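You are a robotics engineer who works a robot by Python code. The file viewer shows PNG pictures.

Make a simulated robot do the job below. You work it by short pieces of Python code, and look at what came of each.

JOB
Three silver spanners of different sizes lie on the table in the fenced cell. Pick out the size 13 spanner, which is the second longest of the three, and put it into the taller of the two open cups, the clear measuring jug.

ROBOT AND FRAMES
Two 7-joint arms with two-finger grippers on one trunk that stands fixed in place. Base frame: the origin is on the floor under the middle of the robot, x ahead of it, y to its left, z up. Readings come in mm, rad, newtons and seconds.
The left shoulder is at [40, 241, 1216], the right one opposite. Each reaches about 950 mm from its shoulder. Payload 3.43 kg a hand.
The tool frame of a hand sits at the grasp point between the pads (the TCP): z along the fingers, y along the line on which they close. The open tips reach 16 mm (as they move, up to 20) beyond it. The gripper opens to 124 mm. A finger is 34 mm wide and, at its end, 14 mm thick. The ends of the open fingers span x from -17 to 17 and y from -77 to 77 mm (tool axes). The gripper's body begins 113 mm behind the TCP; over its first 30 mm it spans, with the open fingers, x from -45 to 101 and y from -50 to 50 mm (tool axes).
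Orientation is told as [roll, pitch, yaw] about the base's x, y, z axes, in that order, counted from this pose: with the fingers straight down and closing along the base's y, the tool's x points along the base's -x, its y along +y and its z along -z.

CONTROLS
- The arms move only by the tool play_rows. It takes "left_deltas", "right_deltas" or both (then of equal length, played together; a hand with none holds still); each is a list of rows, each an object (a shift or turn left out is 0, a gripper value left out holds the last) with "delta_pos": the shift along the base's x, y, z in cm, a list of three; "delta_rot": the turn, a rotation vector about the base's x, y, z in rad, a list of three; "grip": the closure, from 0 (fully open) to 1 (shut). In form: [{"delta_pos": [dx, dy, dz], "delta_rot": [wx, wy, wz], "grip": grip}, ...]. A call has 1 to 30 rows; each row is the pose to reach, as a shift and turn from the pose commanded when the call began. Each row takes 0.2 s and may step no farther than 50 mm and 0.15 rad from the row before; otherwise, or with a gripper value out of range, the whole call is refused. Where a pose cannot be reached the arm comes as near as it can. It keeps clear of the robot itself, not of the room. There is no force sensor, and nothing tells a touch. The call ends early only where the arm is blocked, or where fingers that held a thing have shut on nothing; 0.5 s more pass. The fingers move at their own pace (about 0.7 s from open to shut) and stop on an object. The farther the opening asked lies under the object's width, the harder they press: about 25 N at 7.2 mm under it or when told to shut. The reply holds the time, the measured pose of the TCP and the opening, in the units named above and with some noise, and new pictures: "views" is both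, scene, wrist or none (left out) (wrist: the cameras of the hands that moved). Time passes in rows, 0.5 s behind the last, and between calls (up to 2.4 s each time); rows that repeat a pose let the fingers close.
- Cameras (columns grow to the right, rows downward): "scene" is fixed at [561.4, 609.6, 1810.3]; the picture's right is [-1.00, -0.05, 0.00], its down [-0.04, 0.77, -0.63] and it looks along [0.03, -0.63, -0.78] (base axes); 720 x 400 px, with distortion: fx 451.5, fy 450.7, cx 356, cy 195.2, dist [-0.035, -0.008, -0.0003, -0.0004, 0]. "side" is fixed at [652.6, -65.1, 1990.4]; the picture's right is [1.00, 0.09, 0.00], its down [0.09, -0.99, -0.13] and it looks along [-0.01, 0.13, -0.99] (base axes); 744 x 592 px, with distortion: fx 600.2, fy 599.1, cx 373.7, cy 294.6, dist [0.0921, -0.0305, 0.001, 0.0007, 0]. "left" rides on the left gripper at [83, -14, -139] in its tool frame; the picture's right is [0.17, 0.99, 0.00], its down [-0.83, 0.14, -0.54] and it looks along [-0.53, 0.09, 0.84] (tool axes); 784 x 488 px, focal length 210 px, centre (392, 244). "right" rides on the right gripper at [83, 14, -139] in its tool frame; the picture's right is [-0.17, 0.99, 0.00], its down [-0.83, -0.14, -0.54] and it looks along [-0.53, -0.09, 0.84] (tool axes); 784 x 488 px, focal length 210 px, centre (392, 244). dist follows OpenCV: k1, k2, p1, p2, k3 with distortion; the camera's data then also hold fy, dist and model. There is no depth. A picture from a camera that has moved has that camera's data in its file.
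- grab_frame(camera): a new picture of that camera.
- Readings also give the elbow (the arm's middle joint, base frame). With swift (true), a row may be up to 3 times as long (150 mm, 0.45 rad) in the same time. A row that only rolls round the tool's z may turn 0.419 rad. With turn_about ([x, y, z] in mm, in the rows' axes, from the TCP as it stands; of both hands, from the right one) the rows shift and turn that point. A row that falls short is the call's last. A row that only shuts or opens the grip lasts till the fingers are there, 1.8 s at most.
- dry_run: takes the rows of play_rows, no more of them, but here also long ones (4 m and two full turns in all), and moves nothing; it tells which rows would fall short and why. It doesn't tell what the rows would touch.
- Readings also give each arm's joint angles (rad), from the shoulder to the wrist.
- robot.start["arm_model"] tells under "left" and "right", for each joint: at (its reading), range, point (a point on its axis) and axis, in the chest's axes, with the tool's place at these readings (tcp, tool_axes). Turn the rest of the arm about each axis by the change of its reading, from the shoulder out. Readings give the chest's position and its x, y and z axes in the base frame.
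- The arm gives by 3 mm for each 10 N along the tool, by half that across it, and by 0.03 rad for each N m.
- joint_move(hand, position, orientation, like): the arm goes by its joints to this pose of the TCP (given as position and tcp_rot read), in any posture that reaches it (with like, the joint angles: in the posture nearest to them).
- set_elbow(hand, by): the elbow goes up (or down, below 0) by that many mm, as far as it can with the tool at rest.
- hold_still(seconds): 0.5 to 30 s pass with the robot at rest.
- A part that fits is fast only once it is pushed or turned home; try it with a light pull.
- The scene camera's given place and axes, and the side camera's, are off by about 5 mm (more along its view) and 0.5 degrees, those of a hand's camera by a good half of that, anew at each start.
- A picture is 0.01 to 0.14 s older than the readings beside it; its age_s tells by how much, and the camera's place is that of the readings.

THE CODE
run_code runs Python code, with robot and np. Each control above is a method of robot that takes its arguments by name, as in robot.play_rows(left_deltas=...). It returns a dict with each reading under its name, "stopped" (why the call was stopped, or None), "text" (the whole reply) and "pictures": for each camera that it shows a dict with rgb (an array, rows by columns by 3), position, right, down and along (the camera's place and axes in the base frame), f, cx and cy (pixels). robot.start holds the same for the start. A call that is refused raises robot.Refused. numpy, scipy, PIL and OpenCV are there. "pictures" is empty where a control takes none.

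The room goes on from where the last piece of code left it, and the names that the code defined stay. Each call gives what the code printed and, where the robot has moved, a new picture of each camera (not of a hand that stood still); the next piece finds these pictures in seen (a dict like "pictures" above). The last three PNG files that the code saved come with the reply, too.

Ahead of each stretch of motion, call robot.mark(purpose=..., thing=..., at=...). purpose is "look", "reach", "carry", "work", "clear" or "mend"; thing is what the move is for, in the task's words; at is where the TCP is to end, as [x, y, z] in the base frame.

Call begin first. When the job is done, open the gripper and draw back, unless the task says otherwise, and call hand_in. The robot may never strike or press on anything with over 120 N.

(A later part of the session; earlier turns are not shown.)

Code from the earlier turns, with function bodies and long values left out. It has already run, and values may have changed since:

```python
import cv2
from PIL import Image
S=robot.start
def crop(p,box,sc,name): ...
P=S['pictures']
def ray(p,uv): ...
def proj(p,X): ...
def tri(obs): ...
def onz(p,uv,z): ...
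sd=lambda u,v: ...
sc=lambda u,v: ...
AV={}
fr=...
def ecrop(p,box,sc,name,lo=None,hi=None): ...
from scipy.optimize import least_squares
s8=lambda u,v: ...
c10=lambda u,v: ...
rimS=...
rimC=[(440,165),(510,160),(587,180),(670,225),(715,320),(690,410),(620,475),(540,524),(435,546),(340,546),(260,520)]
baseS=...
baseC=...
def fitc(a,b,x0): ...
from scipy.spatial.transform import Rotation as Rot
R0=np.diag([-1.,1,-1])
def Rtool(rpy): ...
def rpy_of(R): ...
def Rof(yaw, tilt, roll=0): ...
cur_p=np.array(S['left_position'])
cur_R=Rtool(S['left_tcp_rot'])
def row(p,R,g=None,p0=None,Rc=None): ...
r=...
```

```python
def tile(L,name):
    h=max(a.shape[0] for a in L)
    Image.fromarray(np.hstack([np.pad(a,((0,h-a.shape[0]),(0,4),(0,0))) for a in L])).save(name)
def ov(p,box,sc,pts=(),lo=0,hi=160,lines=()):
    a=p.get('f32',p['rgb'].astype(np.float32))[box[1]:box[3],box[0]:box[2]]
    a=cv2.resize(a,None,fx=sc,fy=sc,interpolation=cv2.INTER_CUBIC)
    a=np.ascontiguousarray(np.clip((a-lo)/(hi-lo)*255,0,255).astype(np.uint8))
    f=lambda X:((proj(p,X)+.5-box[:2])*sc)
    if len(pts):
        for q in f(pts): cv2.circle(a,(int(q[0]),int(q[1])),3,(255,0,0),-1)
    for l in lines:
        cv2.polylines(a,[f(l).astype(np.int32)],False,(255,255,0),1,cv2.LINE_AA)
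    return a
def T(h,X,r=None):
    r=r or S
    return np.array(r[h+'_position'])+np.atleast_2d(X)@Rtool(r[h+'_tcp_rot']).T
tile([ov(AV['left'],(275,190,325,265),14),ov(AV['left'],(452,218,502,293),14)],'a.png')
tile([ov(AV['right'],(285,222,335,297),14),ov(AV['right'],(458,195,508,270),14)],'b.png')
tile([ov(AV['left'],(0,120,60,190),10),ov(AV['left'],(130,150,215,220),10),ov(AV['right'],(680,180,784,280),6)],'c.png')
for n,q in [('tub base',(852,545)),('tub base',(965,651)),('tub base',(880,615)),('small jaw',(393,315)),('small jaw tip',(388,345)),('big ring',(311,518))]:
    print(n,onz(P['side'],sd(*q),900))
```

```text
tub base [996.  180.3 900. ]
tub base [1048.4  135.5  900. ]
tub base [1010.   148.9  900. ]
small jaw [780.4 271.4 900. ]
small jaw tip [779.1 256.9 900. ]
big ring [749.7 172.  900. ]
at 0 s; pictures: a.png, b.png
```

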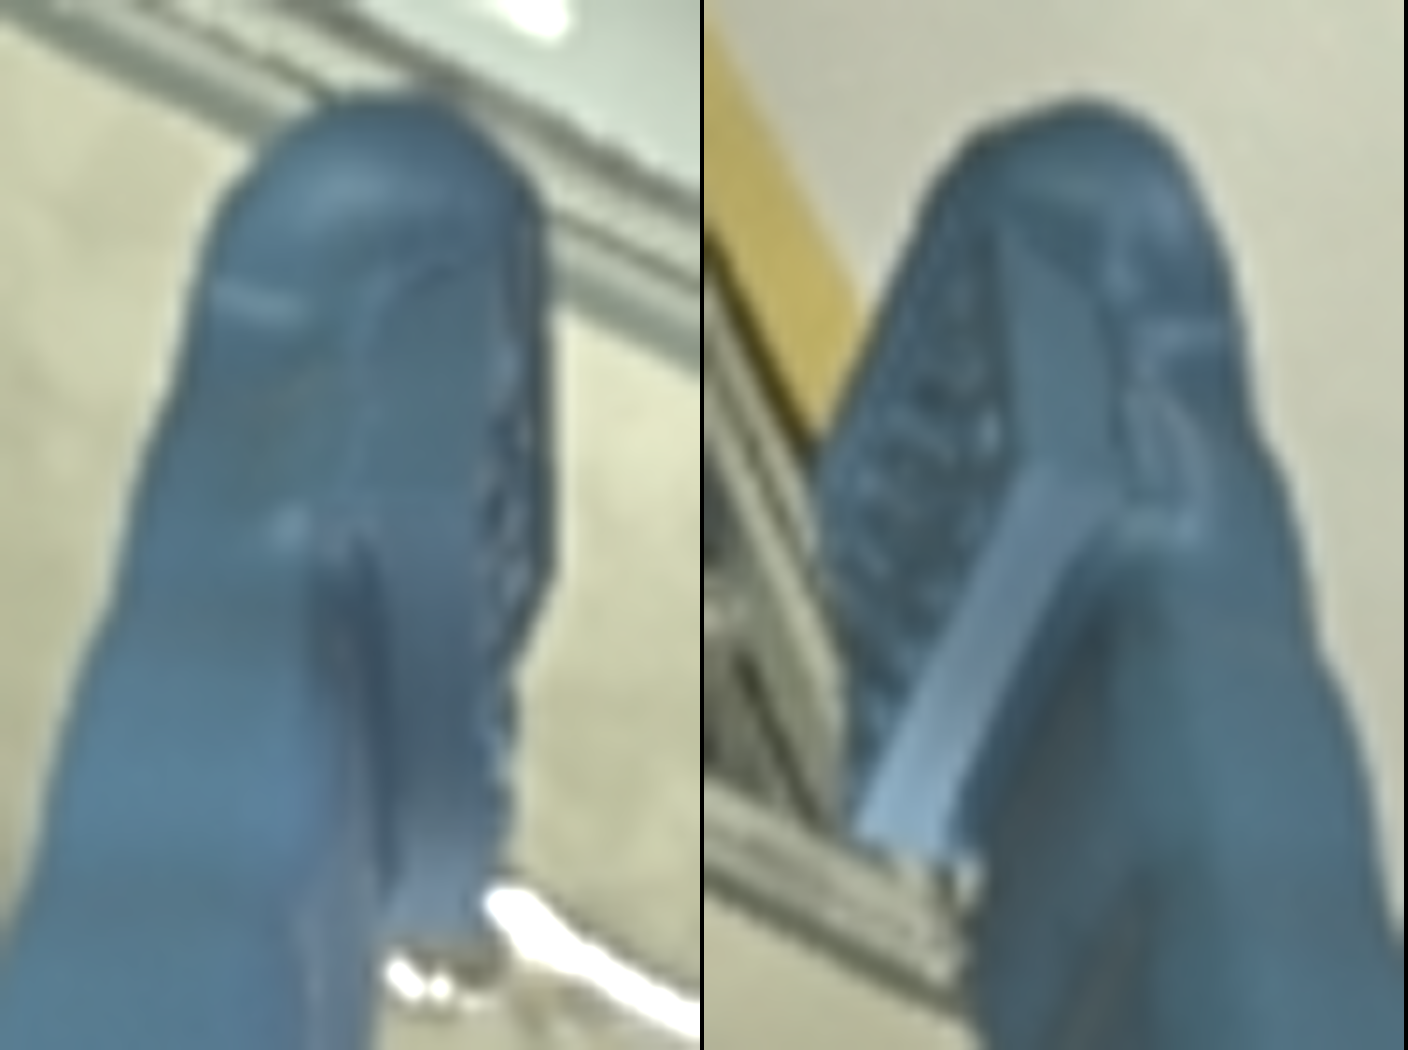

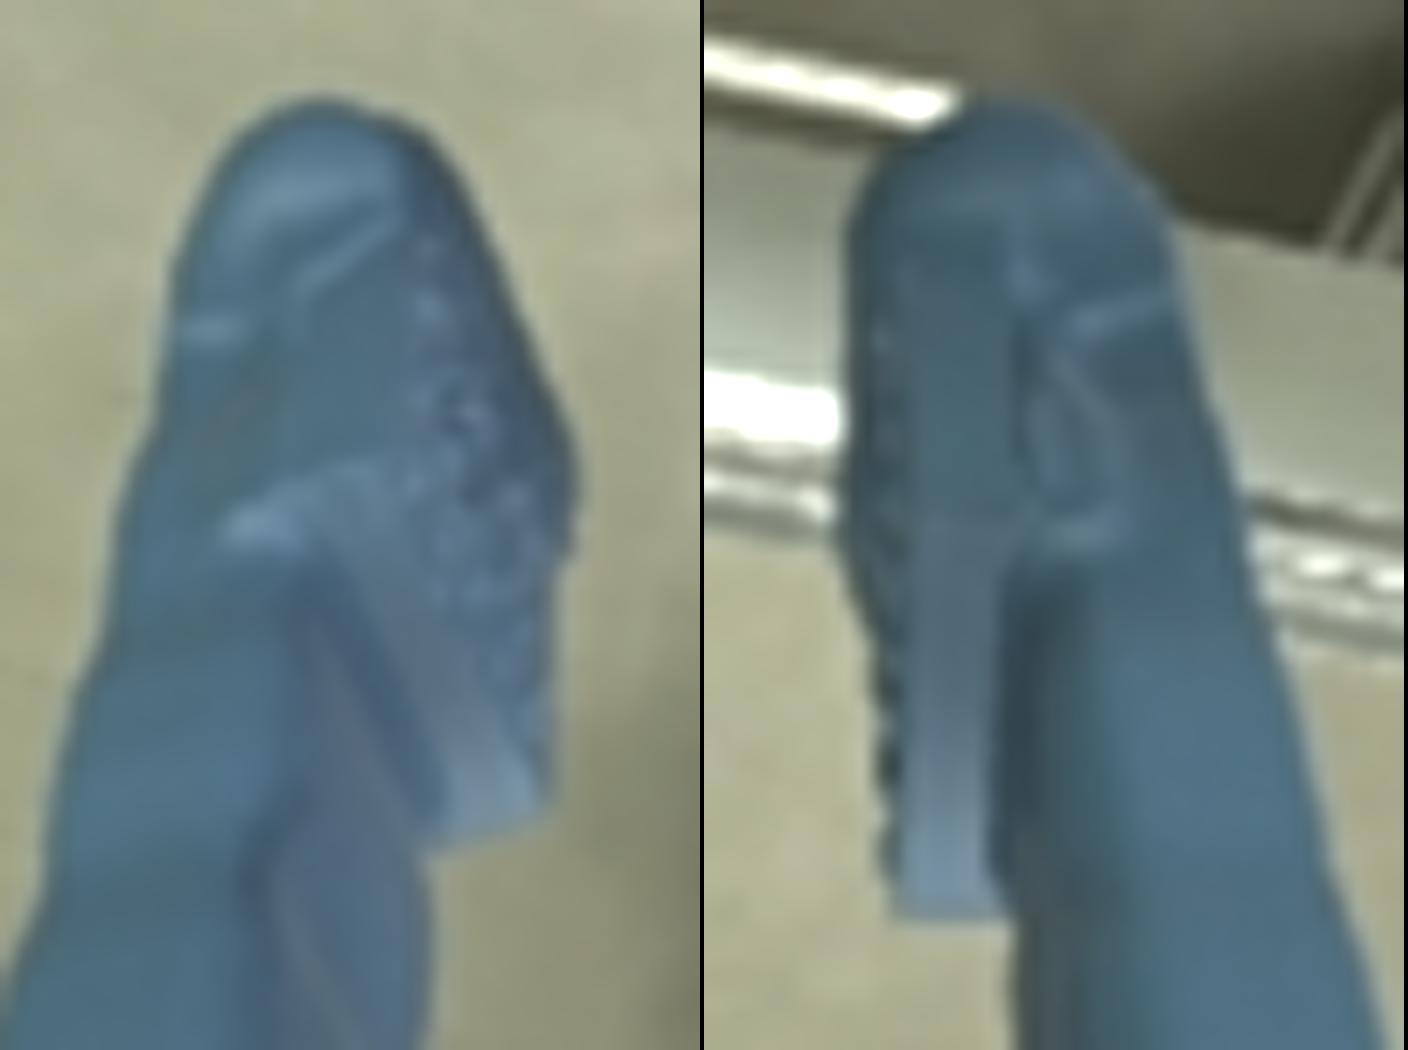

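View /workdir/runs/start0/c.png

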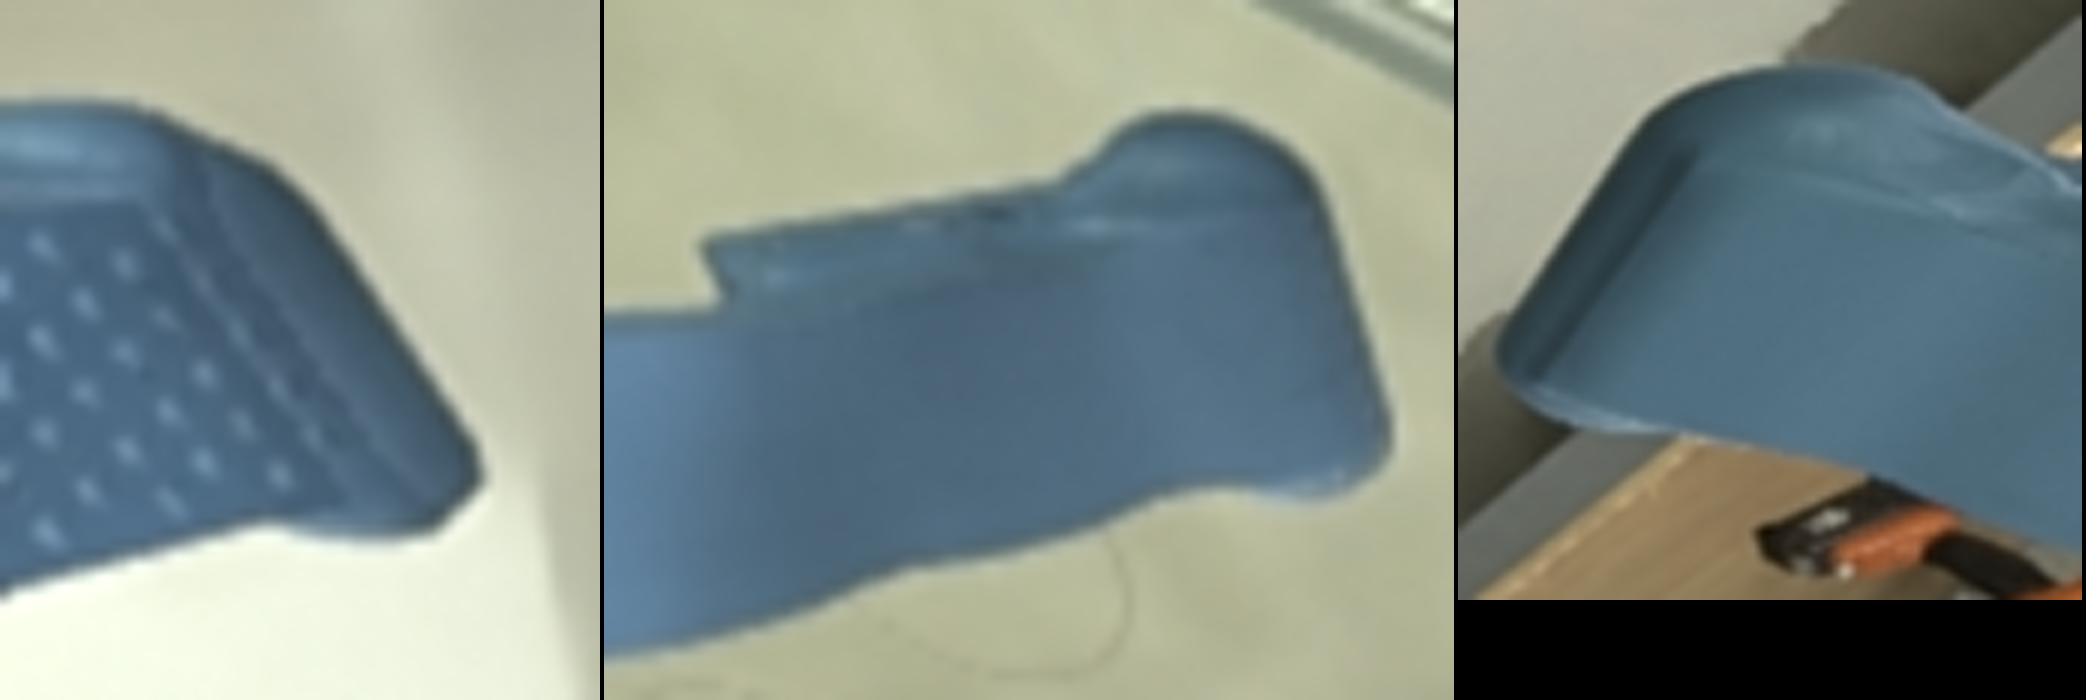

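```python
AM=S['arm_model']['left']
def fk(q):
    R=np.eye(3);t=np.zeros(3)
    for i in range(7):
        a=np.array(AM['axis'][i]);a=a/np.linalg.norm(a);p=np.array(AM['point'][i])
        Ri=Rot.from_rotvec(a*(q[i]-AM['at'][i])).as_matrix()
        t=t+R@(p-Ri@p);R=R@Ri
    return R@np.array(AM['tcp'])+t+[0,0,1216], R@np.array(AM['tool_axes']).T, R@np.array(AM['point'][5])+t
sh=np.array(AM['point'][1])
for q4 in [0.035,0.1,0.18,0.3,0.4,0.5,0.6]:
    q=list(AM['at']);q[3]=q4;print(q4,np.linalg.norm(fk(q)[2]-sh).round(1),end='; ')
def wd(p,R): return np.linalg.norm(np.array(p)-245*R[:,2]-[40,241.2,1216])
J=np.array([941.7,-55.5,0]);u=(J-[40,241.2,0]);u/=np.linalg.norm(u);yj=np.degrees(np.arctan2(u[1],u[0]));print(yj)
W=[((600,180,1180),Rof(18,25)),((835,180,990),Rof(30,47)),((863,185,922),Rof(30,47)),((864,150,922),Rof(24,47)),((822,182,922),Rof(40,43)),((822,182,1000),Rof(35,48)),
   ((850,130,1120),Rof(15,55,-60)),((880,50,1190),Rof(0,62,-120)),(J-28*u+[0,0,1210],Rof(yj,68,-180)),(J-28*u+[0,0,1130],Rof(yj,68,-180)),(J-28*u+[0,0,1052],Rof(yj,68,-180))]
print([round(wd(*w),1) for w in W])
print(robot.dry_run(left_deltas=[row(*w) for w in W])['text'])
# ring stain on table
def fitc2(a,b,x0):
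    def res(x):
        r=[]
        for p,L,f in ((P['side'],a,sd),(P['scene'],b,sc)):
            for q in L:
                o,v=ray(p,f(*q));X=o+v*(x[2]-o[2])/v[2]
                r.append(np.hypot(*(X[:2]-x[:2]))-x[3])
        return r
    s=least_squares(res,x0);return s.x.round(1),np.round(s.fun,1)
print(fitc2([(700,248),(650,262),(620,296),(610,340),(622,388),(660,421),(700,431),(750,263)],[(470,761),(505,778),(524,815),(518,865),(480,908),(430,924),(385,919)],[920,270,900,42]))
```

```text
0.035 700.0; 0.1 701.3; 0.18 701.8; 0.3 700.5; 0.4 697.5; 0.5 692.8; 0.6 686.3; -18.213539090751837
[np.float64(506.3), np.float64(660.0), np.float64(695.2), np.float64(692.1), np.float64(684.6), np.float64(655.7), np.float64(638.9), np.float64(658.4), np.float64(699.4), np.float64(694.1), np.float64(697.8)]
every row is in reach
(array([926.2, 272.9, 894.6,  44.1]), array([ 0.1,  0.9,  0.3, -0.1,  1.1,  0.2, -0.7, -1.5,  0.9, -0.4, -1.4,
       -0.2, -0. , -0.8,  1.6]))
at 0 s; pictures: scene, side
```

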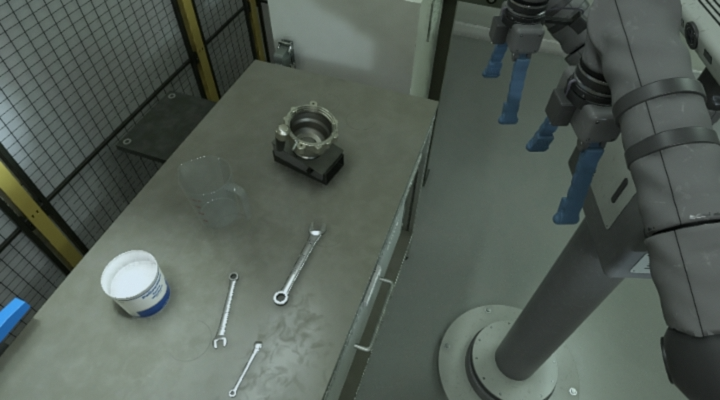

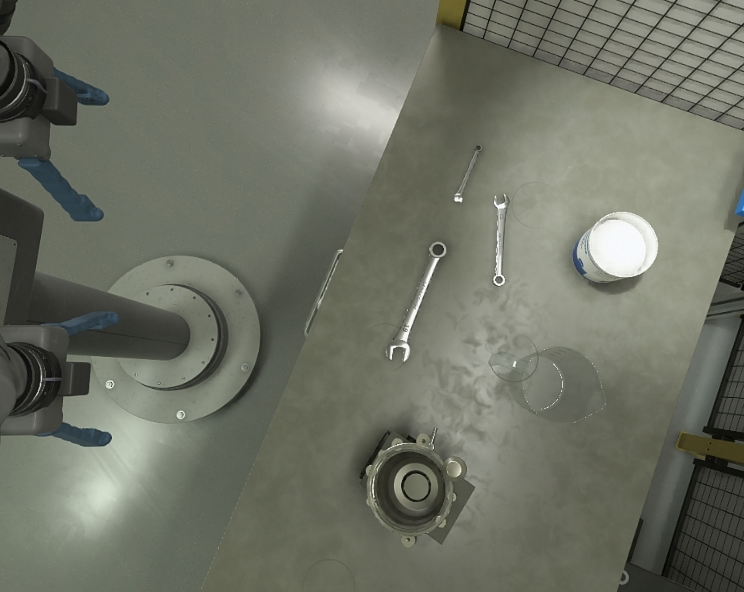

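```python
from scipy.interpolate import CubicSpline, PchipInterpolator
from scipy.spatial.transform import RotationSpline
cur_g=0.0
def plan(W,vmax=44,wmax=0.135,n=None,ramp=3):
    # W: list of (p,R,g); smooth path from the current commanded pose
    ps=np.array([cur_p]+[w[0] for w in W],float);Rs=Rot.from_matrix([cur_R]+[w[1] for w in W]);gs=[cur_g]+[w[2] for w in W]
    d=np.maximum(np.linalg.norm(np.diff(ps,axis=0),axis=1)/vmax,(Rs[1:]*Rs[:-1].inv()).magnitude()/wmax)
    t=np.r_[0,np.cumsum(np.maximum(d,1e-3))]
    fp=PchipInterpolator(t,ps);fr=RotationSpline(t,Rs)
    tt=np.linspace(0,t[-1],600);pp=fp(tt);rr=fr(tt)
    s=np.r_[0,np.cumsum(np.maximum(np.linalg.norm(np.diff(pp,axis=0),axis=1)/vmax,(rr[1:]*rr[:-1].inv()).magnitude()/wmax)+1e-9)]
    prof=lambda n:np.minimum(1,np.minimum(np.arange(1,n+1),np.arange(n,0,-1))/(ramp+.5))
    if n is None:
        n=1
        while prof(n).sum()<s[-1]:n+=1
    c=np.cumsum(prof(n));ts=np.interp(c/c[-1]*s[-1],s,tt)
    return [(fp(x),fr(x).as_matrix(),float(np.interp(x,t,gs))) for x in ts]
LOG=[]
def play(L,dry=False):
    global cur_p,cur_R,cur_g,last
    rows=[row(*w) for w in L]
    if dry:
        r=robot.dry_run(left_deltas=rows);print(len(rows),r['text']);return 'every row' in r['text']
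    last=robot.play_rows(left_deltas=rows)
    cur_p,cur_R,cur_g=np.array(L[-1][0],float),L[-1][1],L[-1][2]
    print('stopped',last['stopped'],'cmd',cur_p.round(1),rpy_of(cur_R).round(3))
    print({k:v for k,v in last.items() if k.startswith('left') or k=='t'})
    return last
def snap(cams=('left','side','scene'),n=5):
    D={'r':last}
    for c in cams:
        fr=[robot.grab_frame(camera=c)['pictures'][c] for i in range(n)]
        D[c]=dict(fr[0]);D[c]['f32']=np.mean([f['rgb'].astype(np.float32) for f in fr],0)
        for k in ['position','right','down','along']: D[c][k]=np.mean([f[k] for f in fr],0)
        D[c]['rgb']=D[c]['f32'].round().astype(np.uint8)
    LOG.append(D);return D
L=plan([((640,172,1190),Rof(20,29),0.3),((845,176,990),Rof(30,47),0.46)])
if play(L,True):
    robot.mark(purpose='reach',thing='size 13 spanner',at=[863,185,920])
    play(L);A=snap()
    tile([ov(A['left'],(200,100,600,400),4,hi=230)],'a.png')
```

```text
18 every row is in reach
stopped None cmd [845. 176. 990.] [ 0.    -0.82   0.524]
{'t': 4.2, 'left_position': [845.4, 175.0, 990.8], 'left_tcp_rot': [-0.002, -0.819, 0.523], 'left_grip_width': 67.8, 'left_joint angles': [1.607, 0.117, -1.913, 0.782, -2.505, 1.325, -2.077], 'left_elbow': [408.8, 255.9, 1217.4], "left joints allow a turn about the tool's z of": [1.047, -5.236]}
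at 4 s; pictures: scene, left, side, a.png
```

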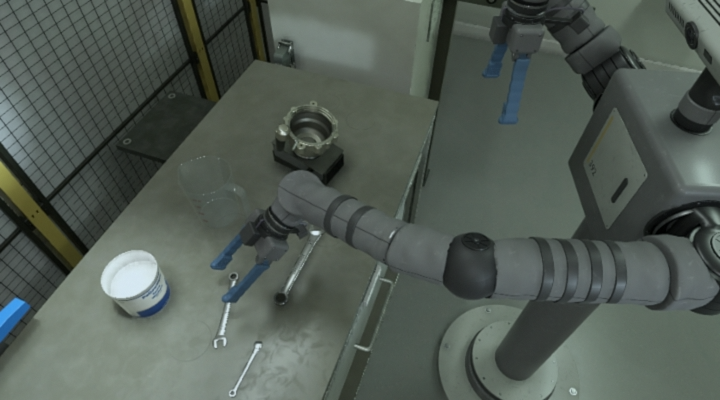

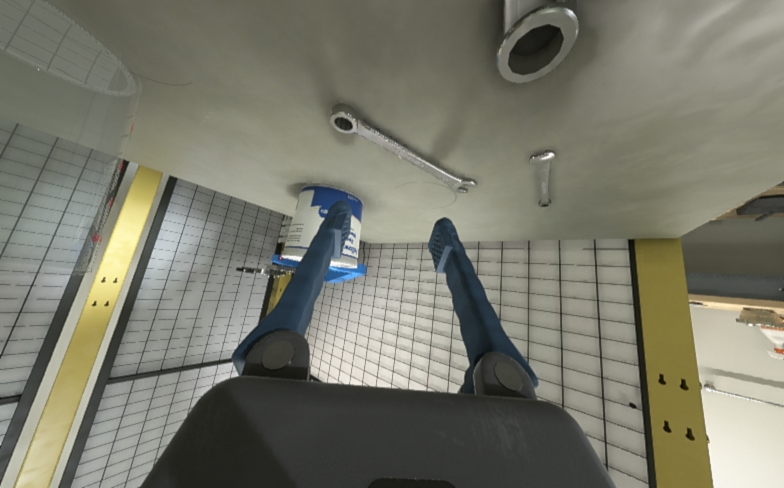

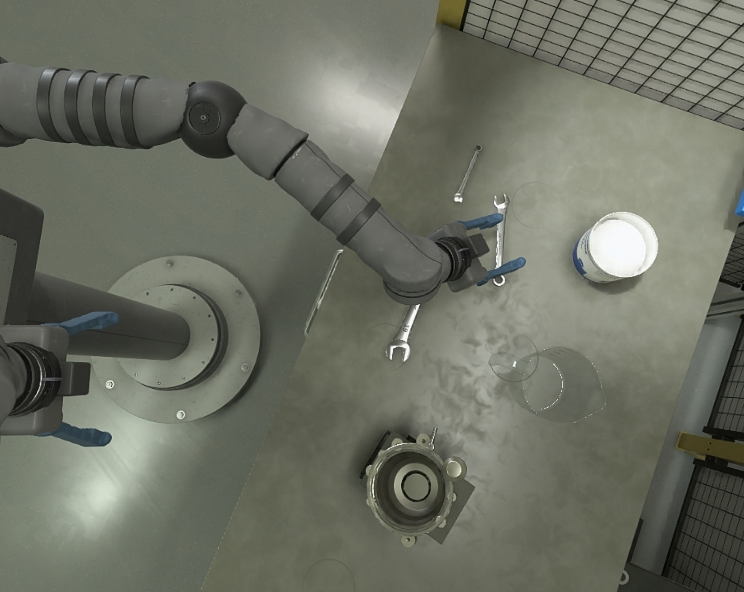

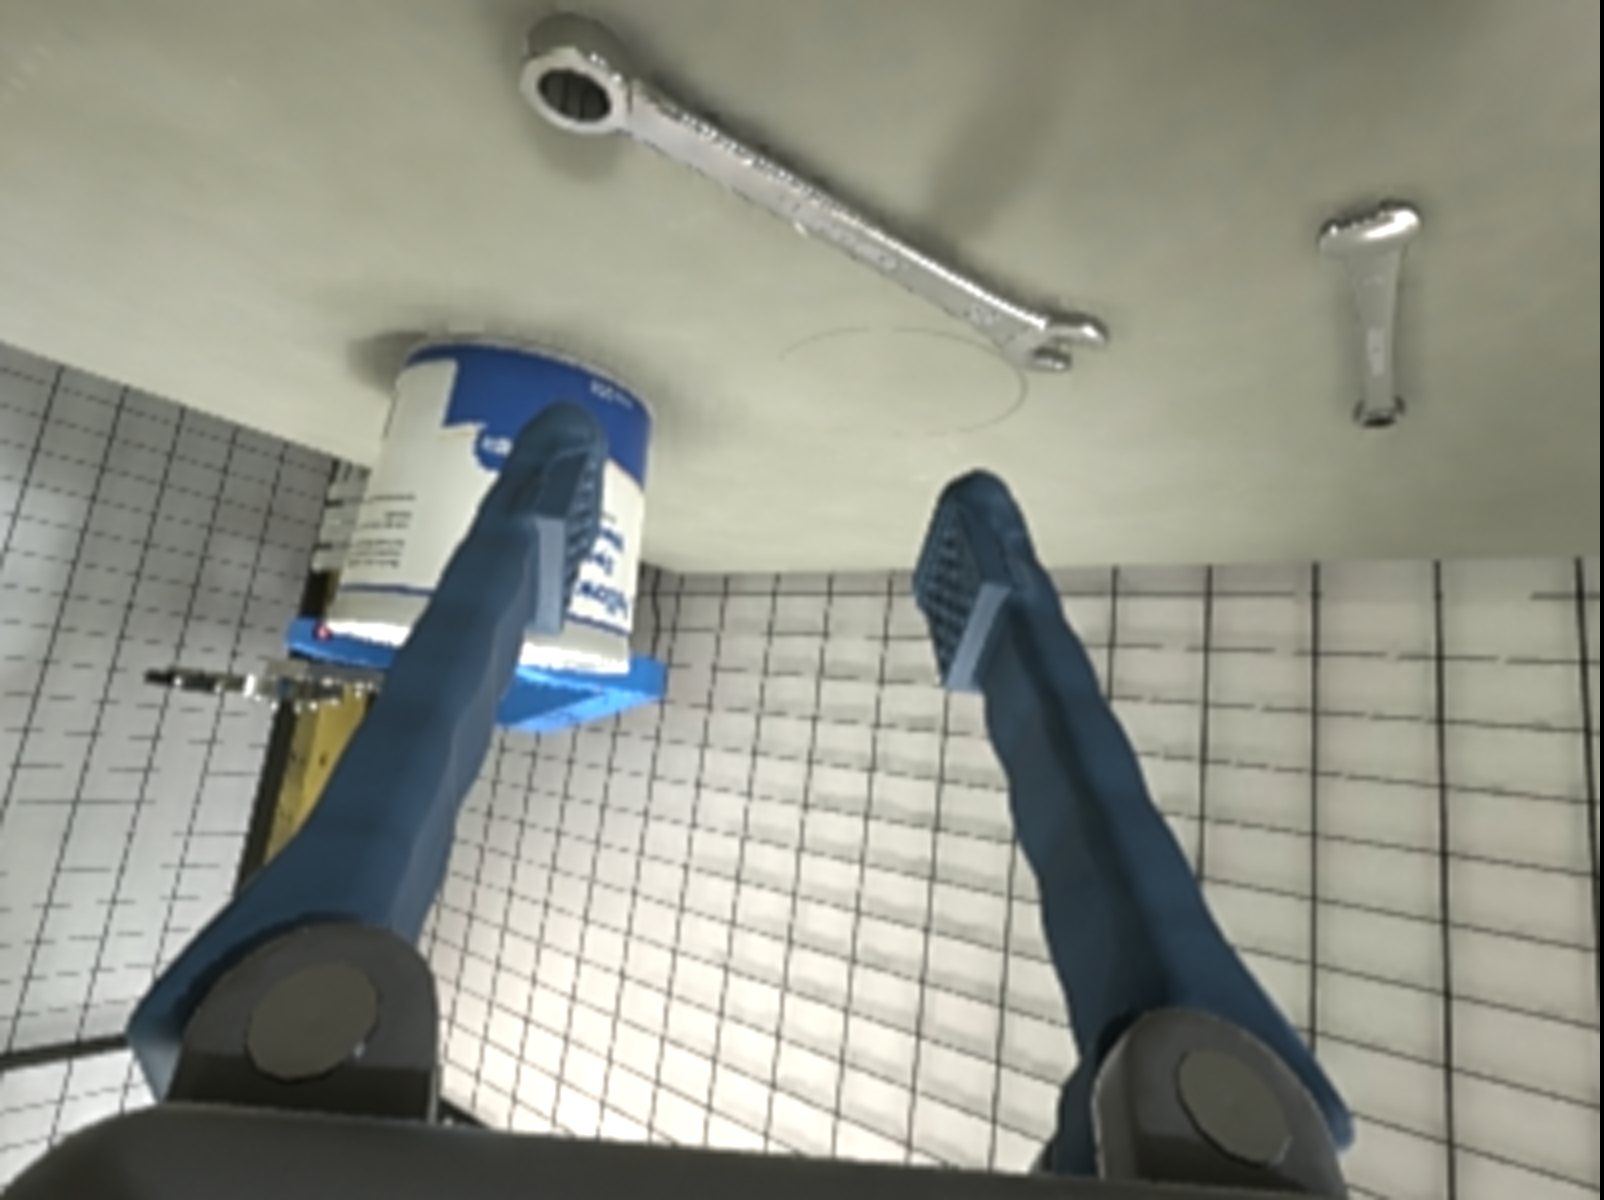

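```python
tile([ov(A['left'],(320,90,490,205),8,hi=230),ov(A['left'],(485,0,595,215),5,hi=230)],'a.png')
def tipw(w,r):
    Ls=[]
    for s in (-1,1):
        for x in (-13,13):
            a=np.linspace(0,2*np.pi,30)
            Ls.append(T('left',np.c_[np.full(30,x),s*(w/2+7)+7*np.cos(a),12+7*np.sin(a)],r))
    return Ls
tile([ov(A['side'],(460,190,540,295),10,hi=200,lines=tipw(68,A['r'])),ov(A['scene'],(195,240,275,345),10,hi=200,lines=tipw(68,A['r']))],'b.png')
la=lambda u,v:(u/4+200-.5,v/4+100-.5)
for n,a,b,c in [('r13',(555,641),(614,584),(576,93)),('r19',(311,518),(803,670),((538.5-200)*4,(46-100)*4)),('r8',(474,111),(610,1051),(1378,417))]:
    print(n,tri([(P['side'],sd(*a)),(P['scene'],sc(*b)),(A['left'],la(*c))]),tri([(P['side'],sd(*a)),(A['left'],la(*c))]))
print(A['left']['position'])
```

```text
r13 (array([864.3, 124.1, 905.8]), [1.0, 1.8, 1.9]) (array([863.7, 124.5, 904.9]), [1.2, 1.2])
r19 (array([748.3, 171.2, 909.1]), [1.3, 1.7, 2.4]) (array([747.2, 170.2, 910.9]), [1.6, 1.6])
r8 (array([811.6, 372.9, 902.4]), [1.5, 1.7, 0.7]) (array([810.4, 371.2, 903.5]), [0.0, 0.0])
[ 715.    82.6 1024.8]
at 4 s; pictures: a.png, b.png
```

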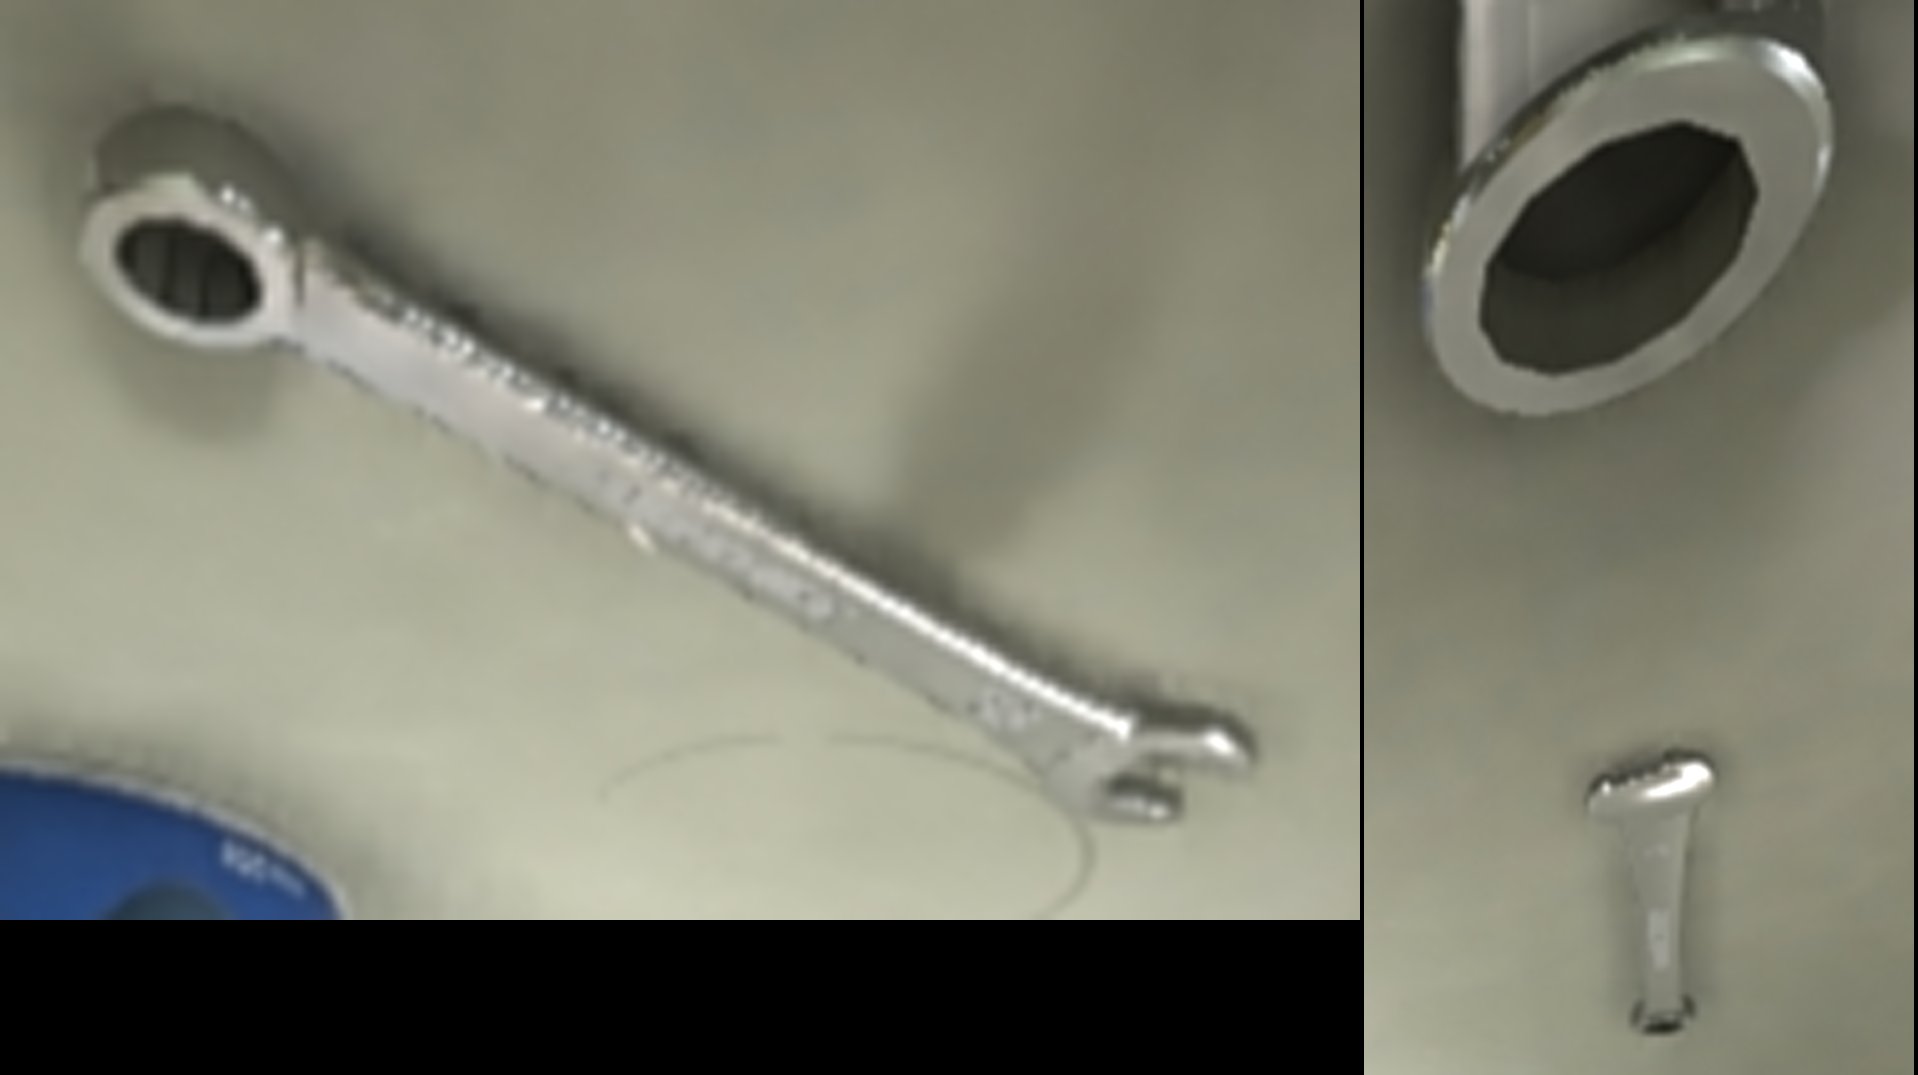

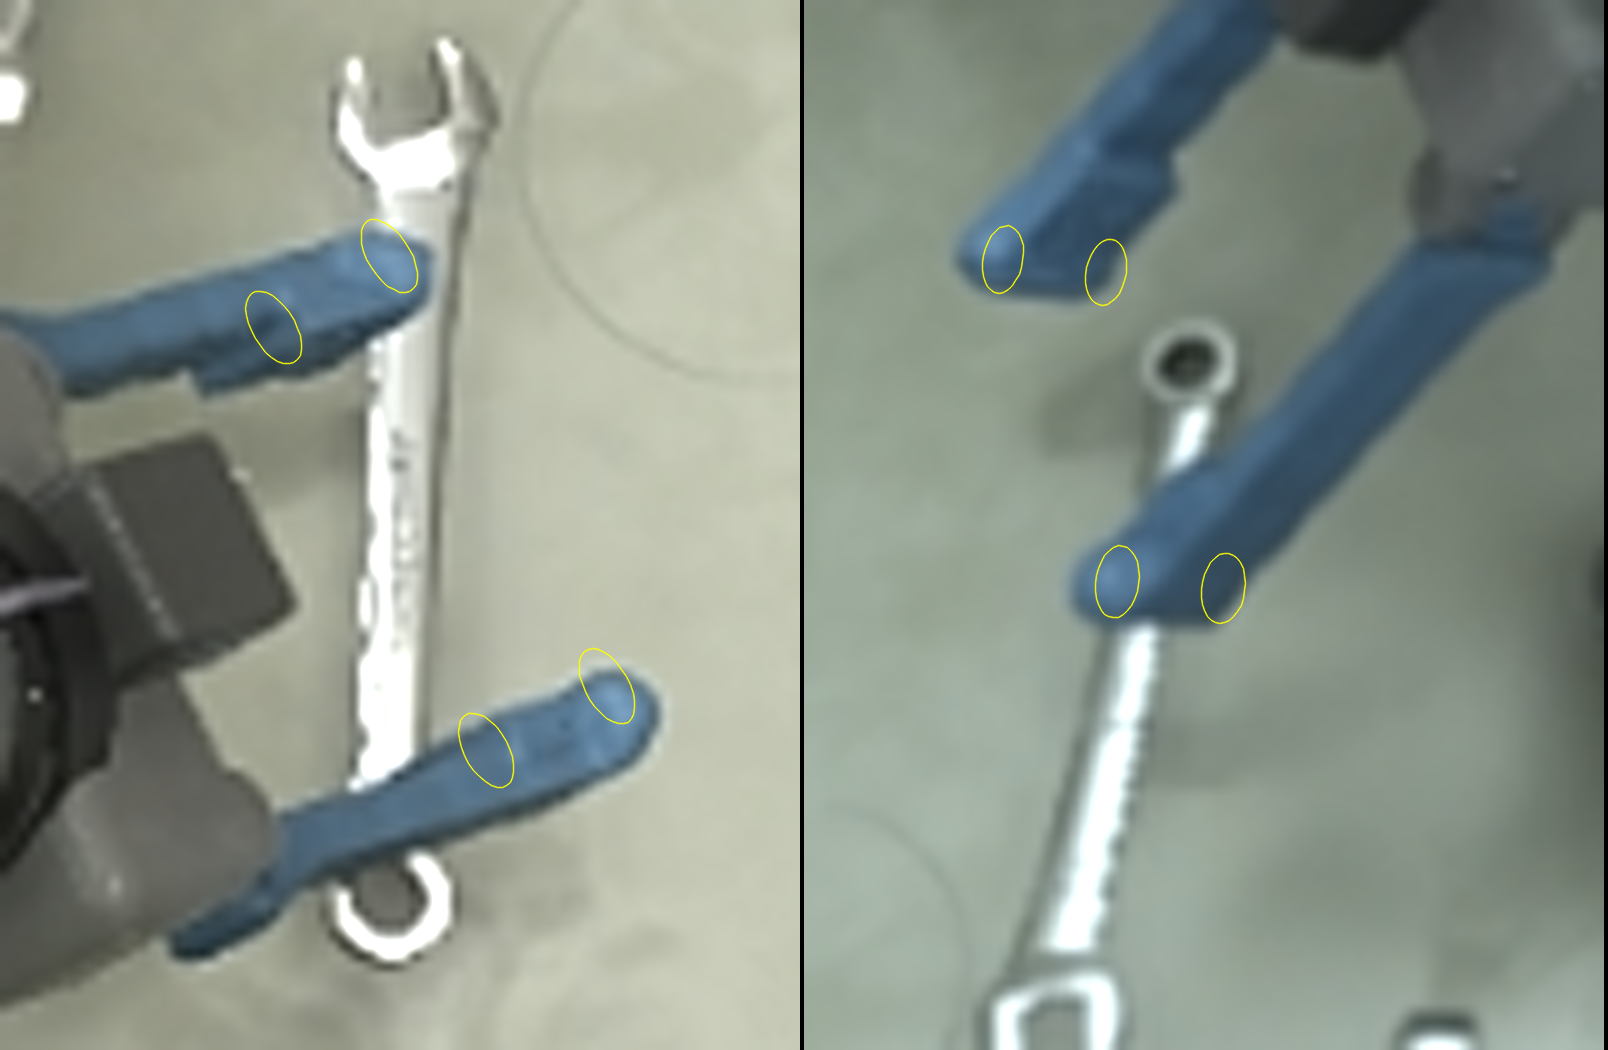

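```python
def adj(p,x):
    q=dict(p);M=np.stack([p['right'],p['down'],p['along']],1)
    M2=M@Rot.from_rotvec(x[3:]).as_matrix()
    q['position']=p['position']+M@x[:3];q['right'],q['down'],q['along']=M2.T;return q
l8=lambda u,v:(u/8+320-.5,v/8+90-.5)
l5=lambda u,v:((u-1364)/5+485-.5,v/5-.5)
s10=lambda u,v:(u/10+460-.5,v/10+190-.5)
k10=lambda u,v:((u-804)/10+195-.5,v/10+240-.5)
# blue silhouette support distances for the fingertips
def blue_pts(p,c,rad,sc=8):
    x0,y0=int(c[0]-rad),int(c[1]-rad);a=p['f32'][y0:y0+2*rad,x0:x0+2*rad]
    a=cv2.resize(a,None,fx=sc,fy=sc,interpolation=cv2.INTER_CUBIC)
    m=(a[...,2]-a[...,0])>14
    ys,xs=np.nonzero(m);return np.c_[(xs+.5)/sc-.5+x0,(ys+.5)/sc-.5+y0]
obs=[('r13',[('side',s10(392,902)),('scene',k10(1190,360)),('left',l8(189,269))]),
     ('r19',[('side',sd(311,518)),('scene',sc(803,670)),('left',l5(1614,256))]),
     ('r8',[('side',sd(474,111)),('scene',sc(610,1051)),('left',l5(1662,1028))]),
     ('jt1',[('side',s10(355,60)),('scene',(210/10+194.5,880/10+259.5)),('left',l8(1250,757))]),
     ('jt2',[('side',s10(442,40)),('scene',(297/10+194.5,862/10+259.5)),('left',l8(1177,810))])]
stain={'side':[sd(*q) for q in [(700,248),(650,262),(620,296),(610,340),(622,388),(660,421),(700,431)]],
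 'scene':[sc(*q) for q in [(470,761),(505,778),(524,815),(518,865),(480,908),(430,924)]],
 'left':[l8(*q) for q in [(606,795),(660,757),(760,738),(850,738),(960,752),(1040,785),(1090,850),(1065,900)]]}
# upper dome centres of the tips, model = observed offsets
tipobs=[('side',(-11,41,12),s10(396,269)),('side',(-11,-41,12),s10(618,712)),('scene',(-11,41,12),k10(1107,586)),('scene',(-11,-41,12),k10(988,259))]
def res(x):
    C={c:adj(A[c],x[6*i:6*i+6]) for i,c in enumerate(['side','scene','left'])}
    r=list(x[0:6]/[4,4,7,.007,.007,.007])+list(x[6:12]/[4,4,7,.007,.007,.007])+list(x[12:18]/[2,2,3,.005,.005,.005])
    for i,(n,o) in enumerate(obs):
        for c,uv in o: r+=list((proj(C[c],x[22+3*i:25+3*i])[0]-uv)/(0.8 if c=='left' else 0.4))
    for c,L_ in stain.items():
        for uv in L_:
            o,v=ray(C[c],uv);X=o+v*(x[20]-o[2])/v[2];r.append((np.hypot(*(X[:2]-x[18:20]))-x[21])/1.0)
    for c,X,uv in tipobs: r+=list((proj(C[c],T('left',X,A['r']))[0]-uv)/0.7)
    return np.array(r)
x0=np.r_[np.zeros(18),926,273,895,44,np.concatenate([tri([(A[c],uv) for c,uv in o])[0] for n,o in obs])]
s=least_squares(res,x0,x_scale='jac');xb=s.x
np.set_printoptions(suppress=True,precision=3)
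print(xb[:18].reshape(3,6),xb[18:22],xb[22:].reshape(-1,3),np.abs(s.fun).max())
cal={c:xb[6*i:6*i+6] for i,c in enumerate(['side','scene','left'])}
def circ(c,r):
    a=np.linspace(0,2*np.pi,50);return np.array(c)+np.c_[r*np.cos(a),r*np.sin(a),0*a]
Cl=adj(A['left'],cal['left']);r13=xb[22:25]
tile([ov(Cl,(315,90,490,270),7,hi=230,lines=tipw(68,A['r'])+[circ(r13,10.8),circ([r13[0],r13[1],xb[20]],10.8)])],'a.png')
```

```text
[[-1.429 -0.584  4.     0.003 -0.001  0.004]
 [-0.259 -0.941  3.092 -0.001  0.003 -0.002]
 [ 0.577  1.004 -1.672 -0.001  0.003 -0.001]] [921.115 273.624 898.813  43.709] [[860.473 125.081 908.306]
 [745.866 172.223 911.311]
 [808.281 373.016 905.275]
 [852.739 287.053 898.144]
 [854.397 284.309 906.324]] 12.758704808295462
at 4 s; pictures: a.png
```

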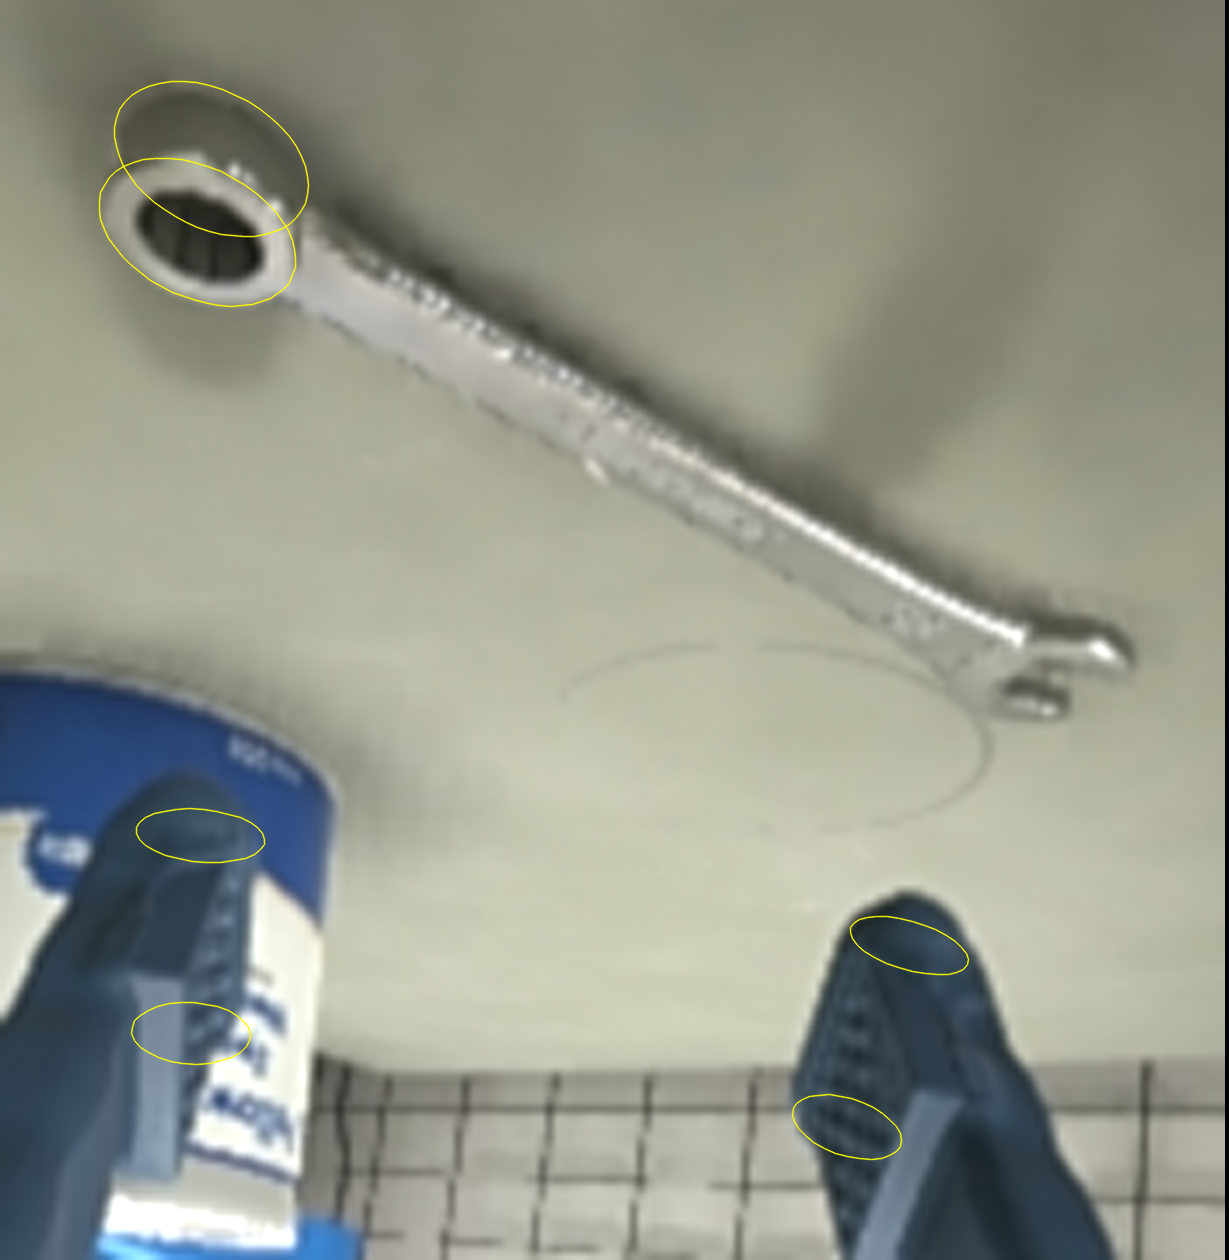

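```python
obs[3][1][1],obs[4][1][1]=obs[4][1][1],obs[3][1][1]
tipobs+= [('left',(13,-41,12),(187/7+314.5,828/7+89.5)),('left',(13,41,12),(903/7+314.5,942/7+89.5))]
s=least_squares(res,x0,x_scale='jac');xb=s.x
print(xb[:18].reshape(3,6),xb[18:22],xb[22:].reshape(-1,3),np.abs(s.fun).max())
print('sd',np.sqrt(np.diag(np.linalg.inv(s.jac.T@s.jac)))[18:25])
cal={c:xb[6*i:6*i+6] for i,c in enumerate(['side','scene','left'])}
Cs=adj(A['side'],cal['side'])
for q in [(358,740),(422,740),(362,520),(440,520),(376,200),(466,200),(392,965)]: print(q,onz(Cs,s10(*q),904))
```

```text
[[-0.165 -0.525  5.083  0.004 -0.002  0.004]
 [ 0.566 -0.752  4.853 -0.002  0.002 -0.001]
 [ 1.558  1.393 -0.802 -0.001  0.003 -0.002]] [920.56  274.049 899.458  43.548] [[860.094 125.993 908.992]
 [745.843 172.935 912.099]
 [808.137 373.271 905.828]
 [845.415 283.544 902.263]
 [861.214 288.619 903.559]] 1.1272867439423149
sd [1.004 0.803 0.904 0.442 0.915 0.663 1.113]
(358, 740) [853.4 156.1 904. ]
(422, 740) [864.9 157.1 904. ]
(362, 520) [851.7 197.1 904. ]
(440, 520) [865.8 198.2 904. ]
(376, 200) [850.6 257.4 904. ]
(466, 200) [867.  258.7 904. ]
(392, 965) [861.9 115.2 904. ]
at 4 s; pictures: none, as the robot has not moved
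```

```python
L=plan([((855,183,950),Rof(30,47),0.46),((856.5,184.5,925.5),Rof(30,47),0.46)],vmax=20,ramp=2)
if play(L,True):
    robot.mark(purpose='reach',thing='size 13 spanner',at=[856.5,184.5,925.5])
    play(L);B=snap()
    Cl=adj(B['left'],cal['left']);r13=xb[22:25]
    tile([ov(Cl,(290,150,510,270),8,hi=200,lines=tipw(68,B['r'])+[circ(r13,10.8)])],'a.png')
    tile([ov(adj(B['side'],cal['side']),(460,190,540,295),10,hi=200,lines=tipw(68,B['r'])),ov(adj(B['scene'],cal['scene']),(195,255,275,360),10,hi=200,lines=tipw(68,B['r']))],'b.png')
```

```text
5 every row is in reach
stopped None cmd [856.5 184.5 925.5] [-0.    -0.82   0.524]
{'t': 5.6, 'left_position': [856.9, 183.5, 925.2], 'left_tcp_rot': [-0.004, -0.82, 0.526], 'left_grip_width': 67.8, 'left_joint angles': [1.478, 0.044, -1.902, 0.574, -2.498, 1.18, -2.068], 'left_elbow': [401.7, 229.8, 1172.5], "left joints allow a turn about the tool's z of": [1.047, -5.061]}
at 6 s; pictures: scene, left, side, a.png, b.png
```

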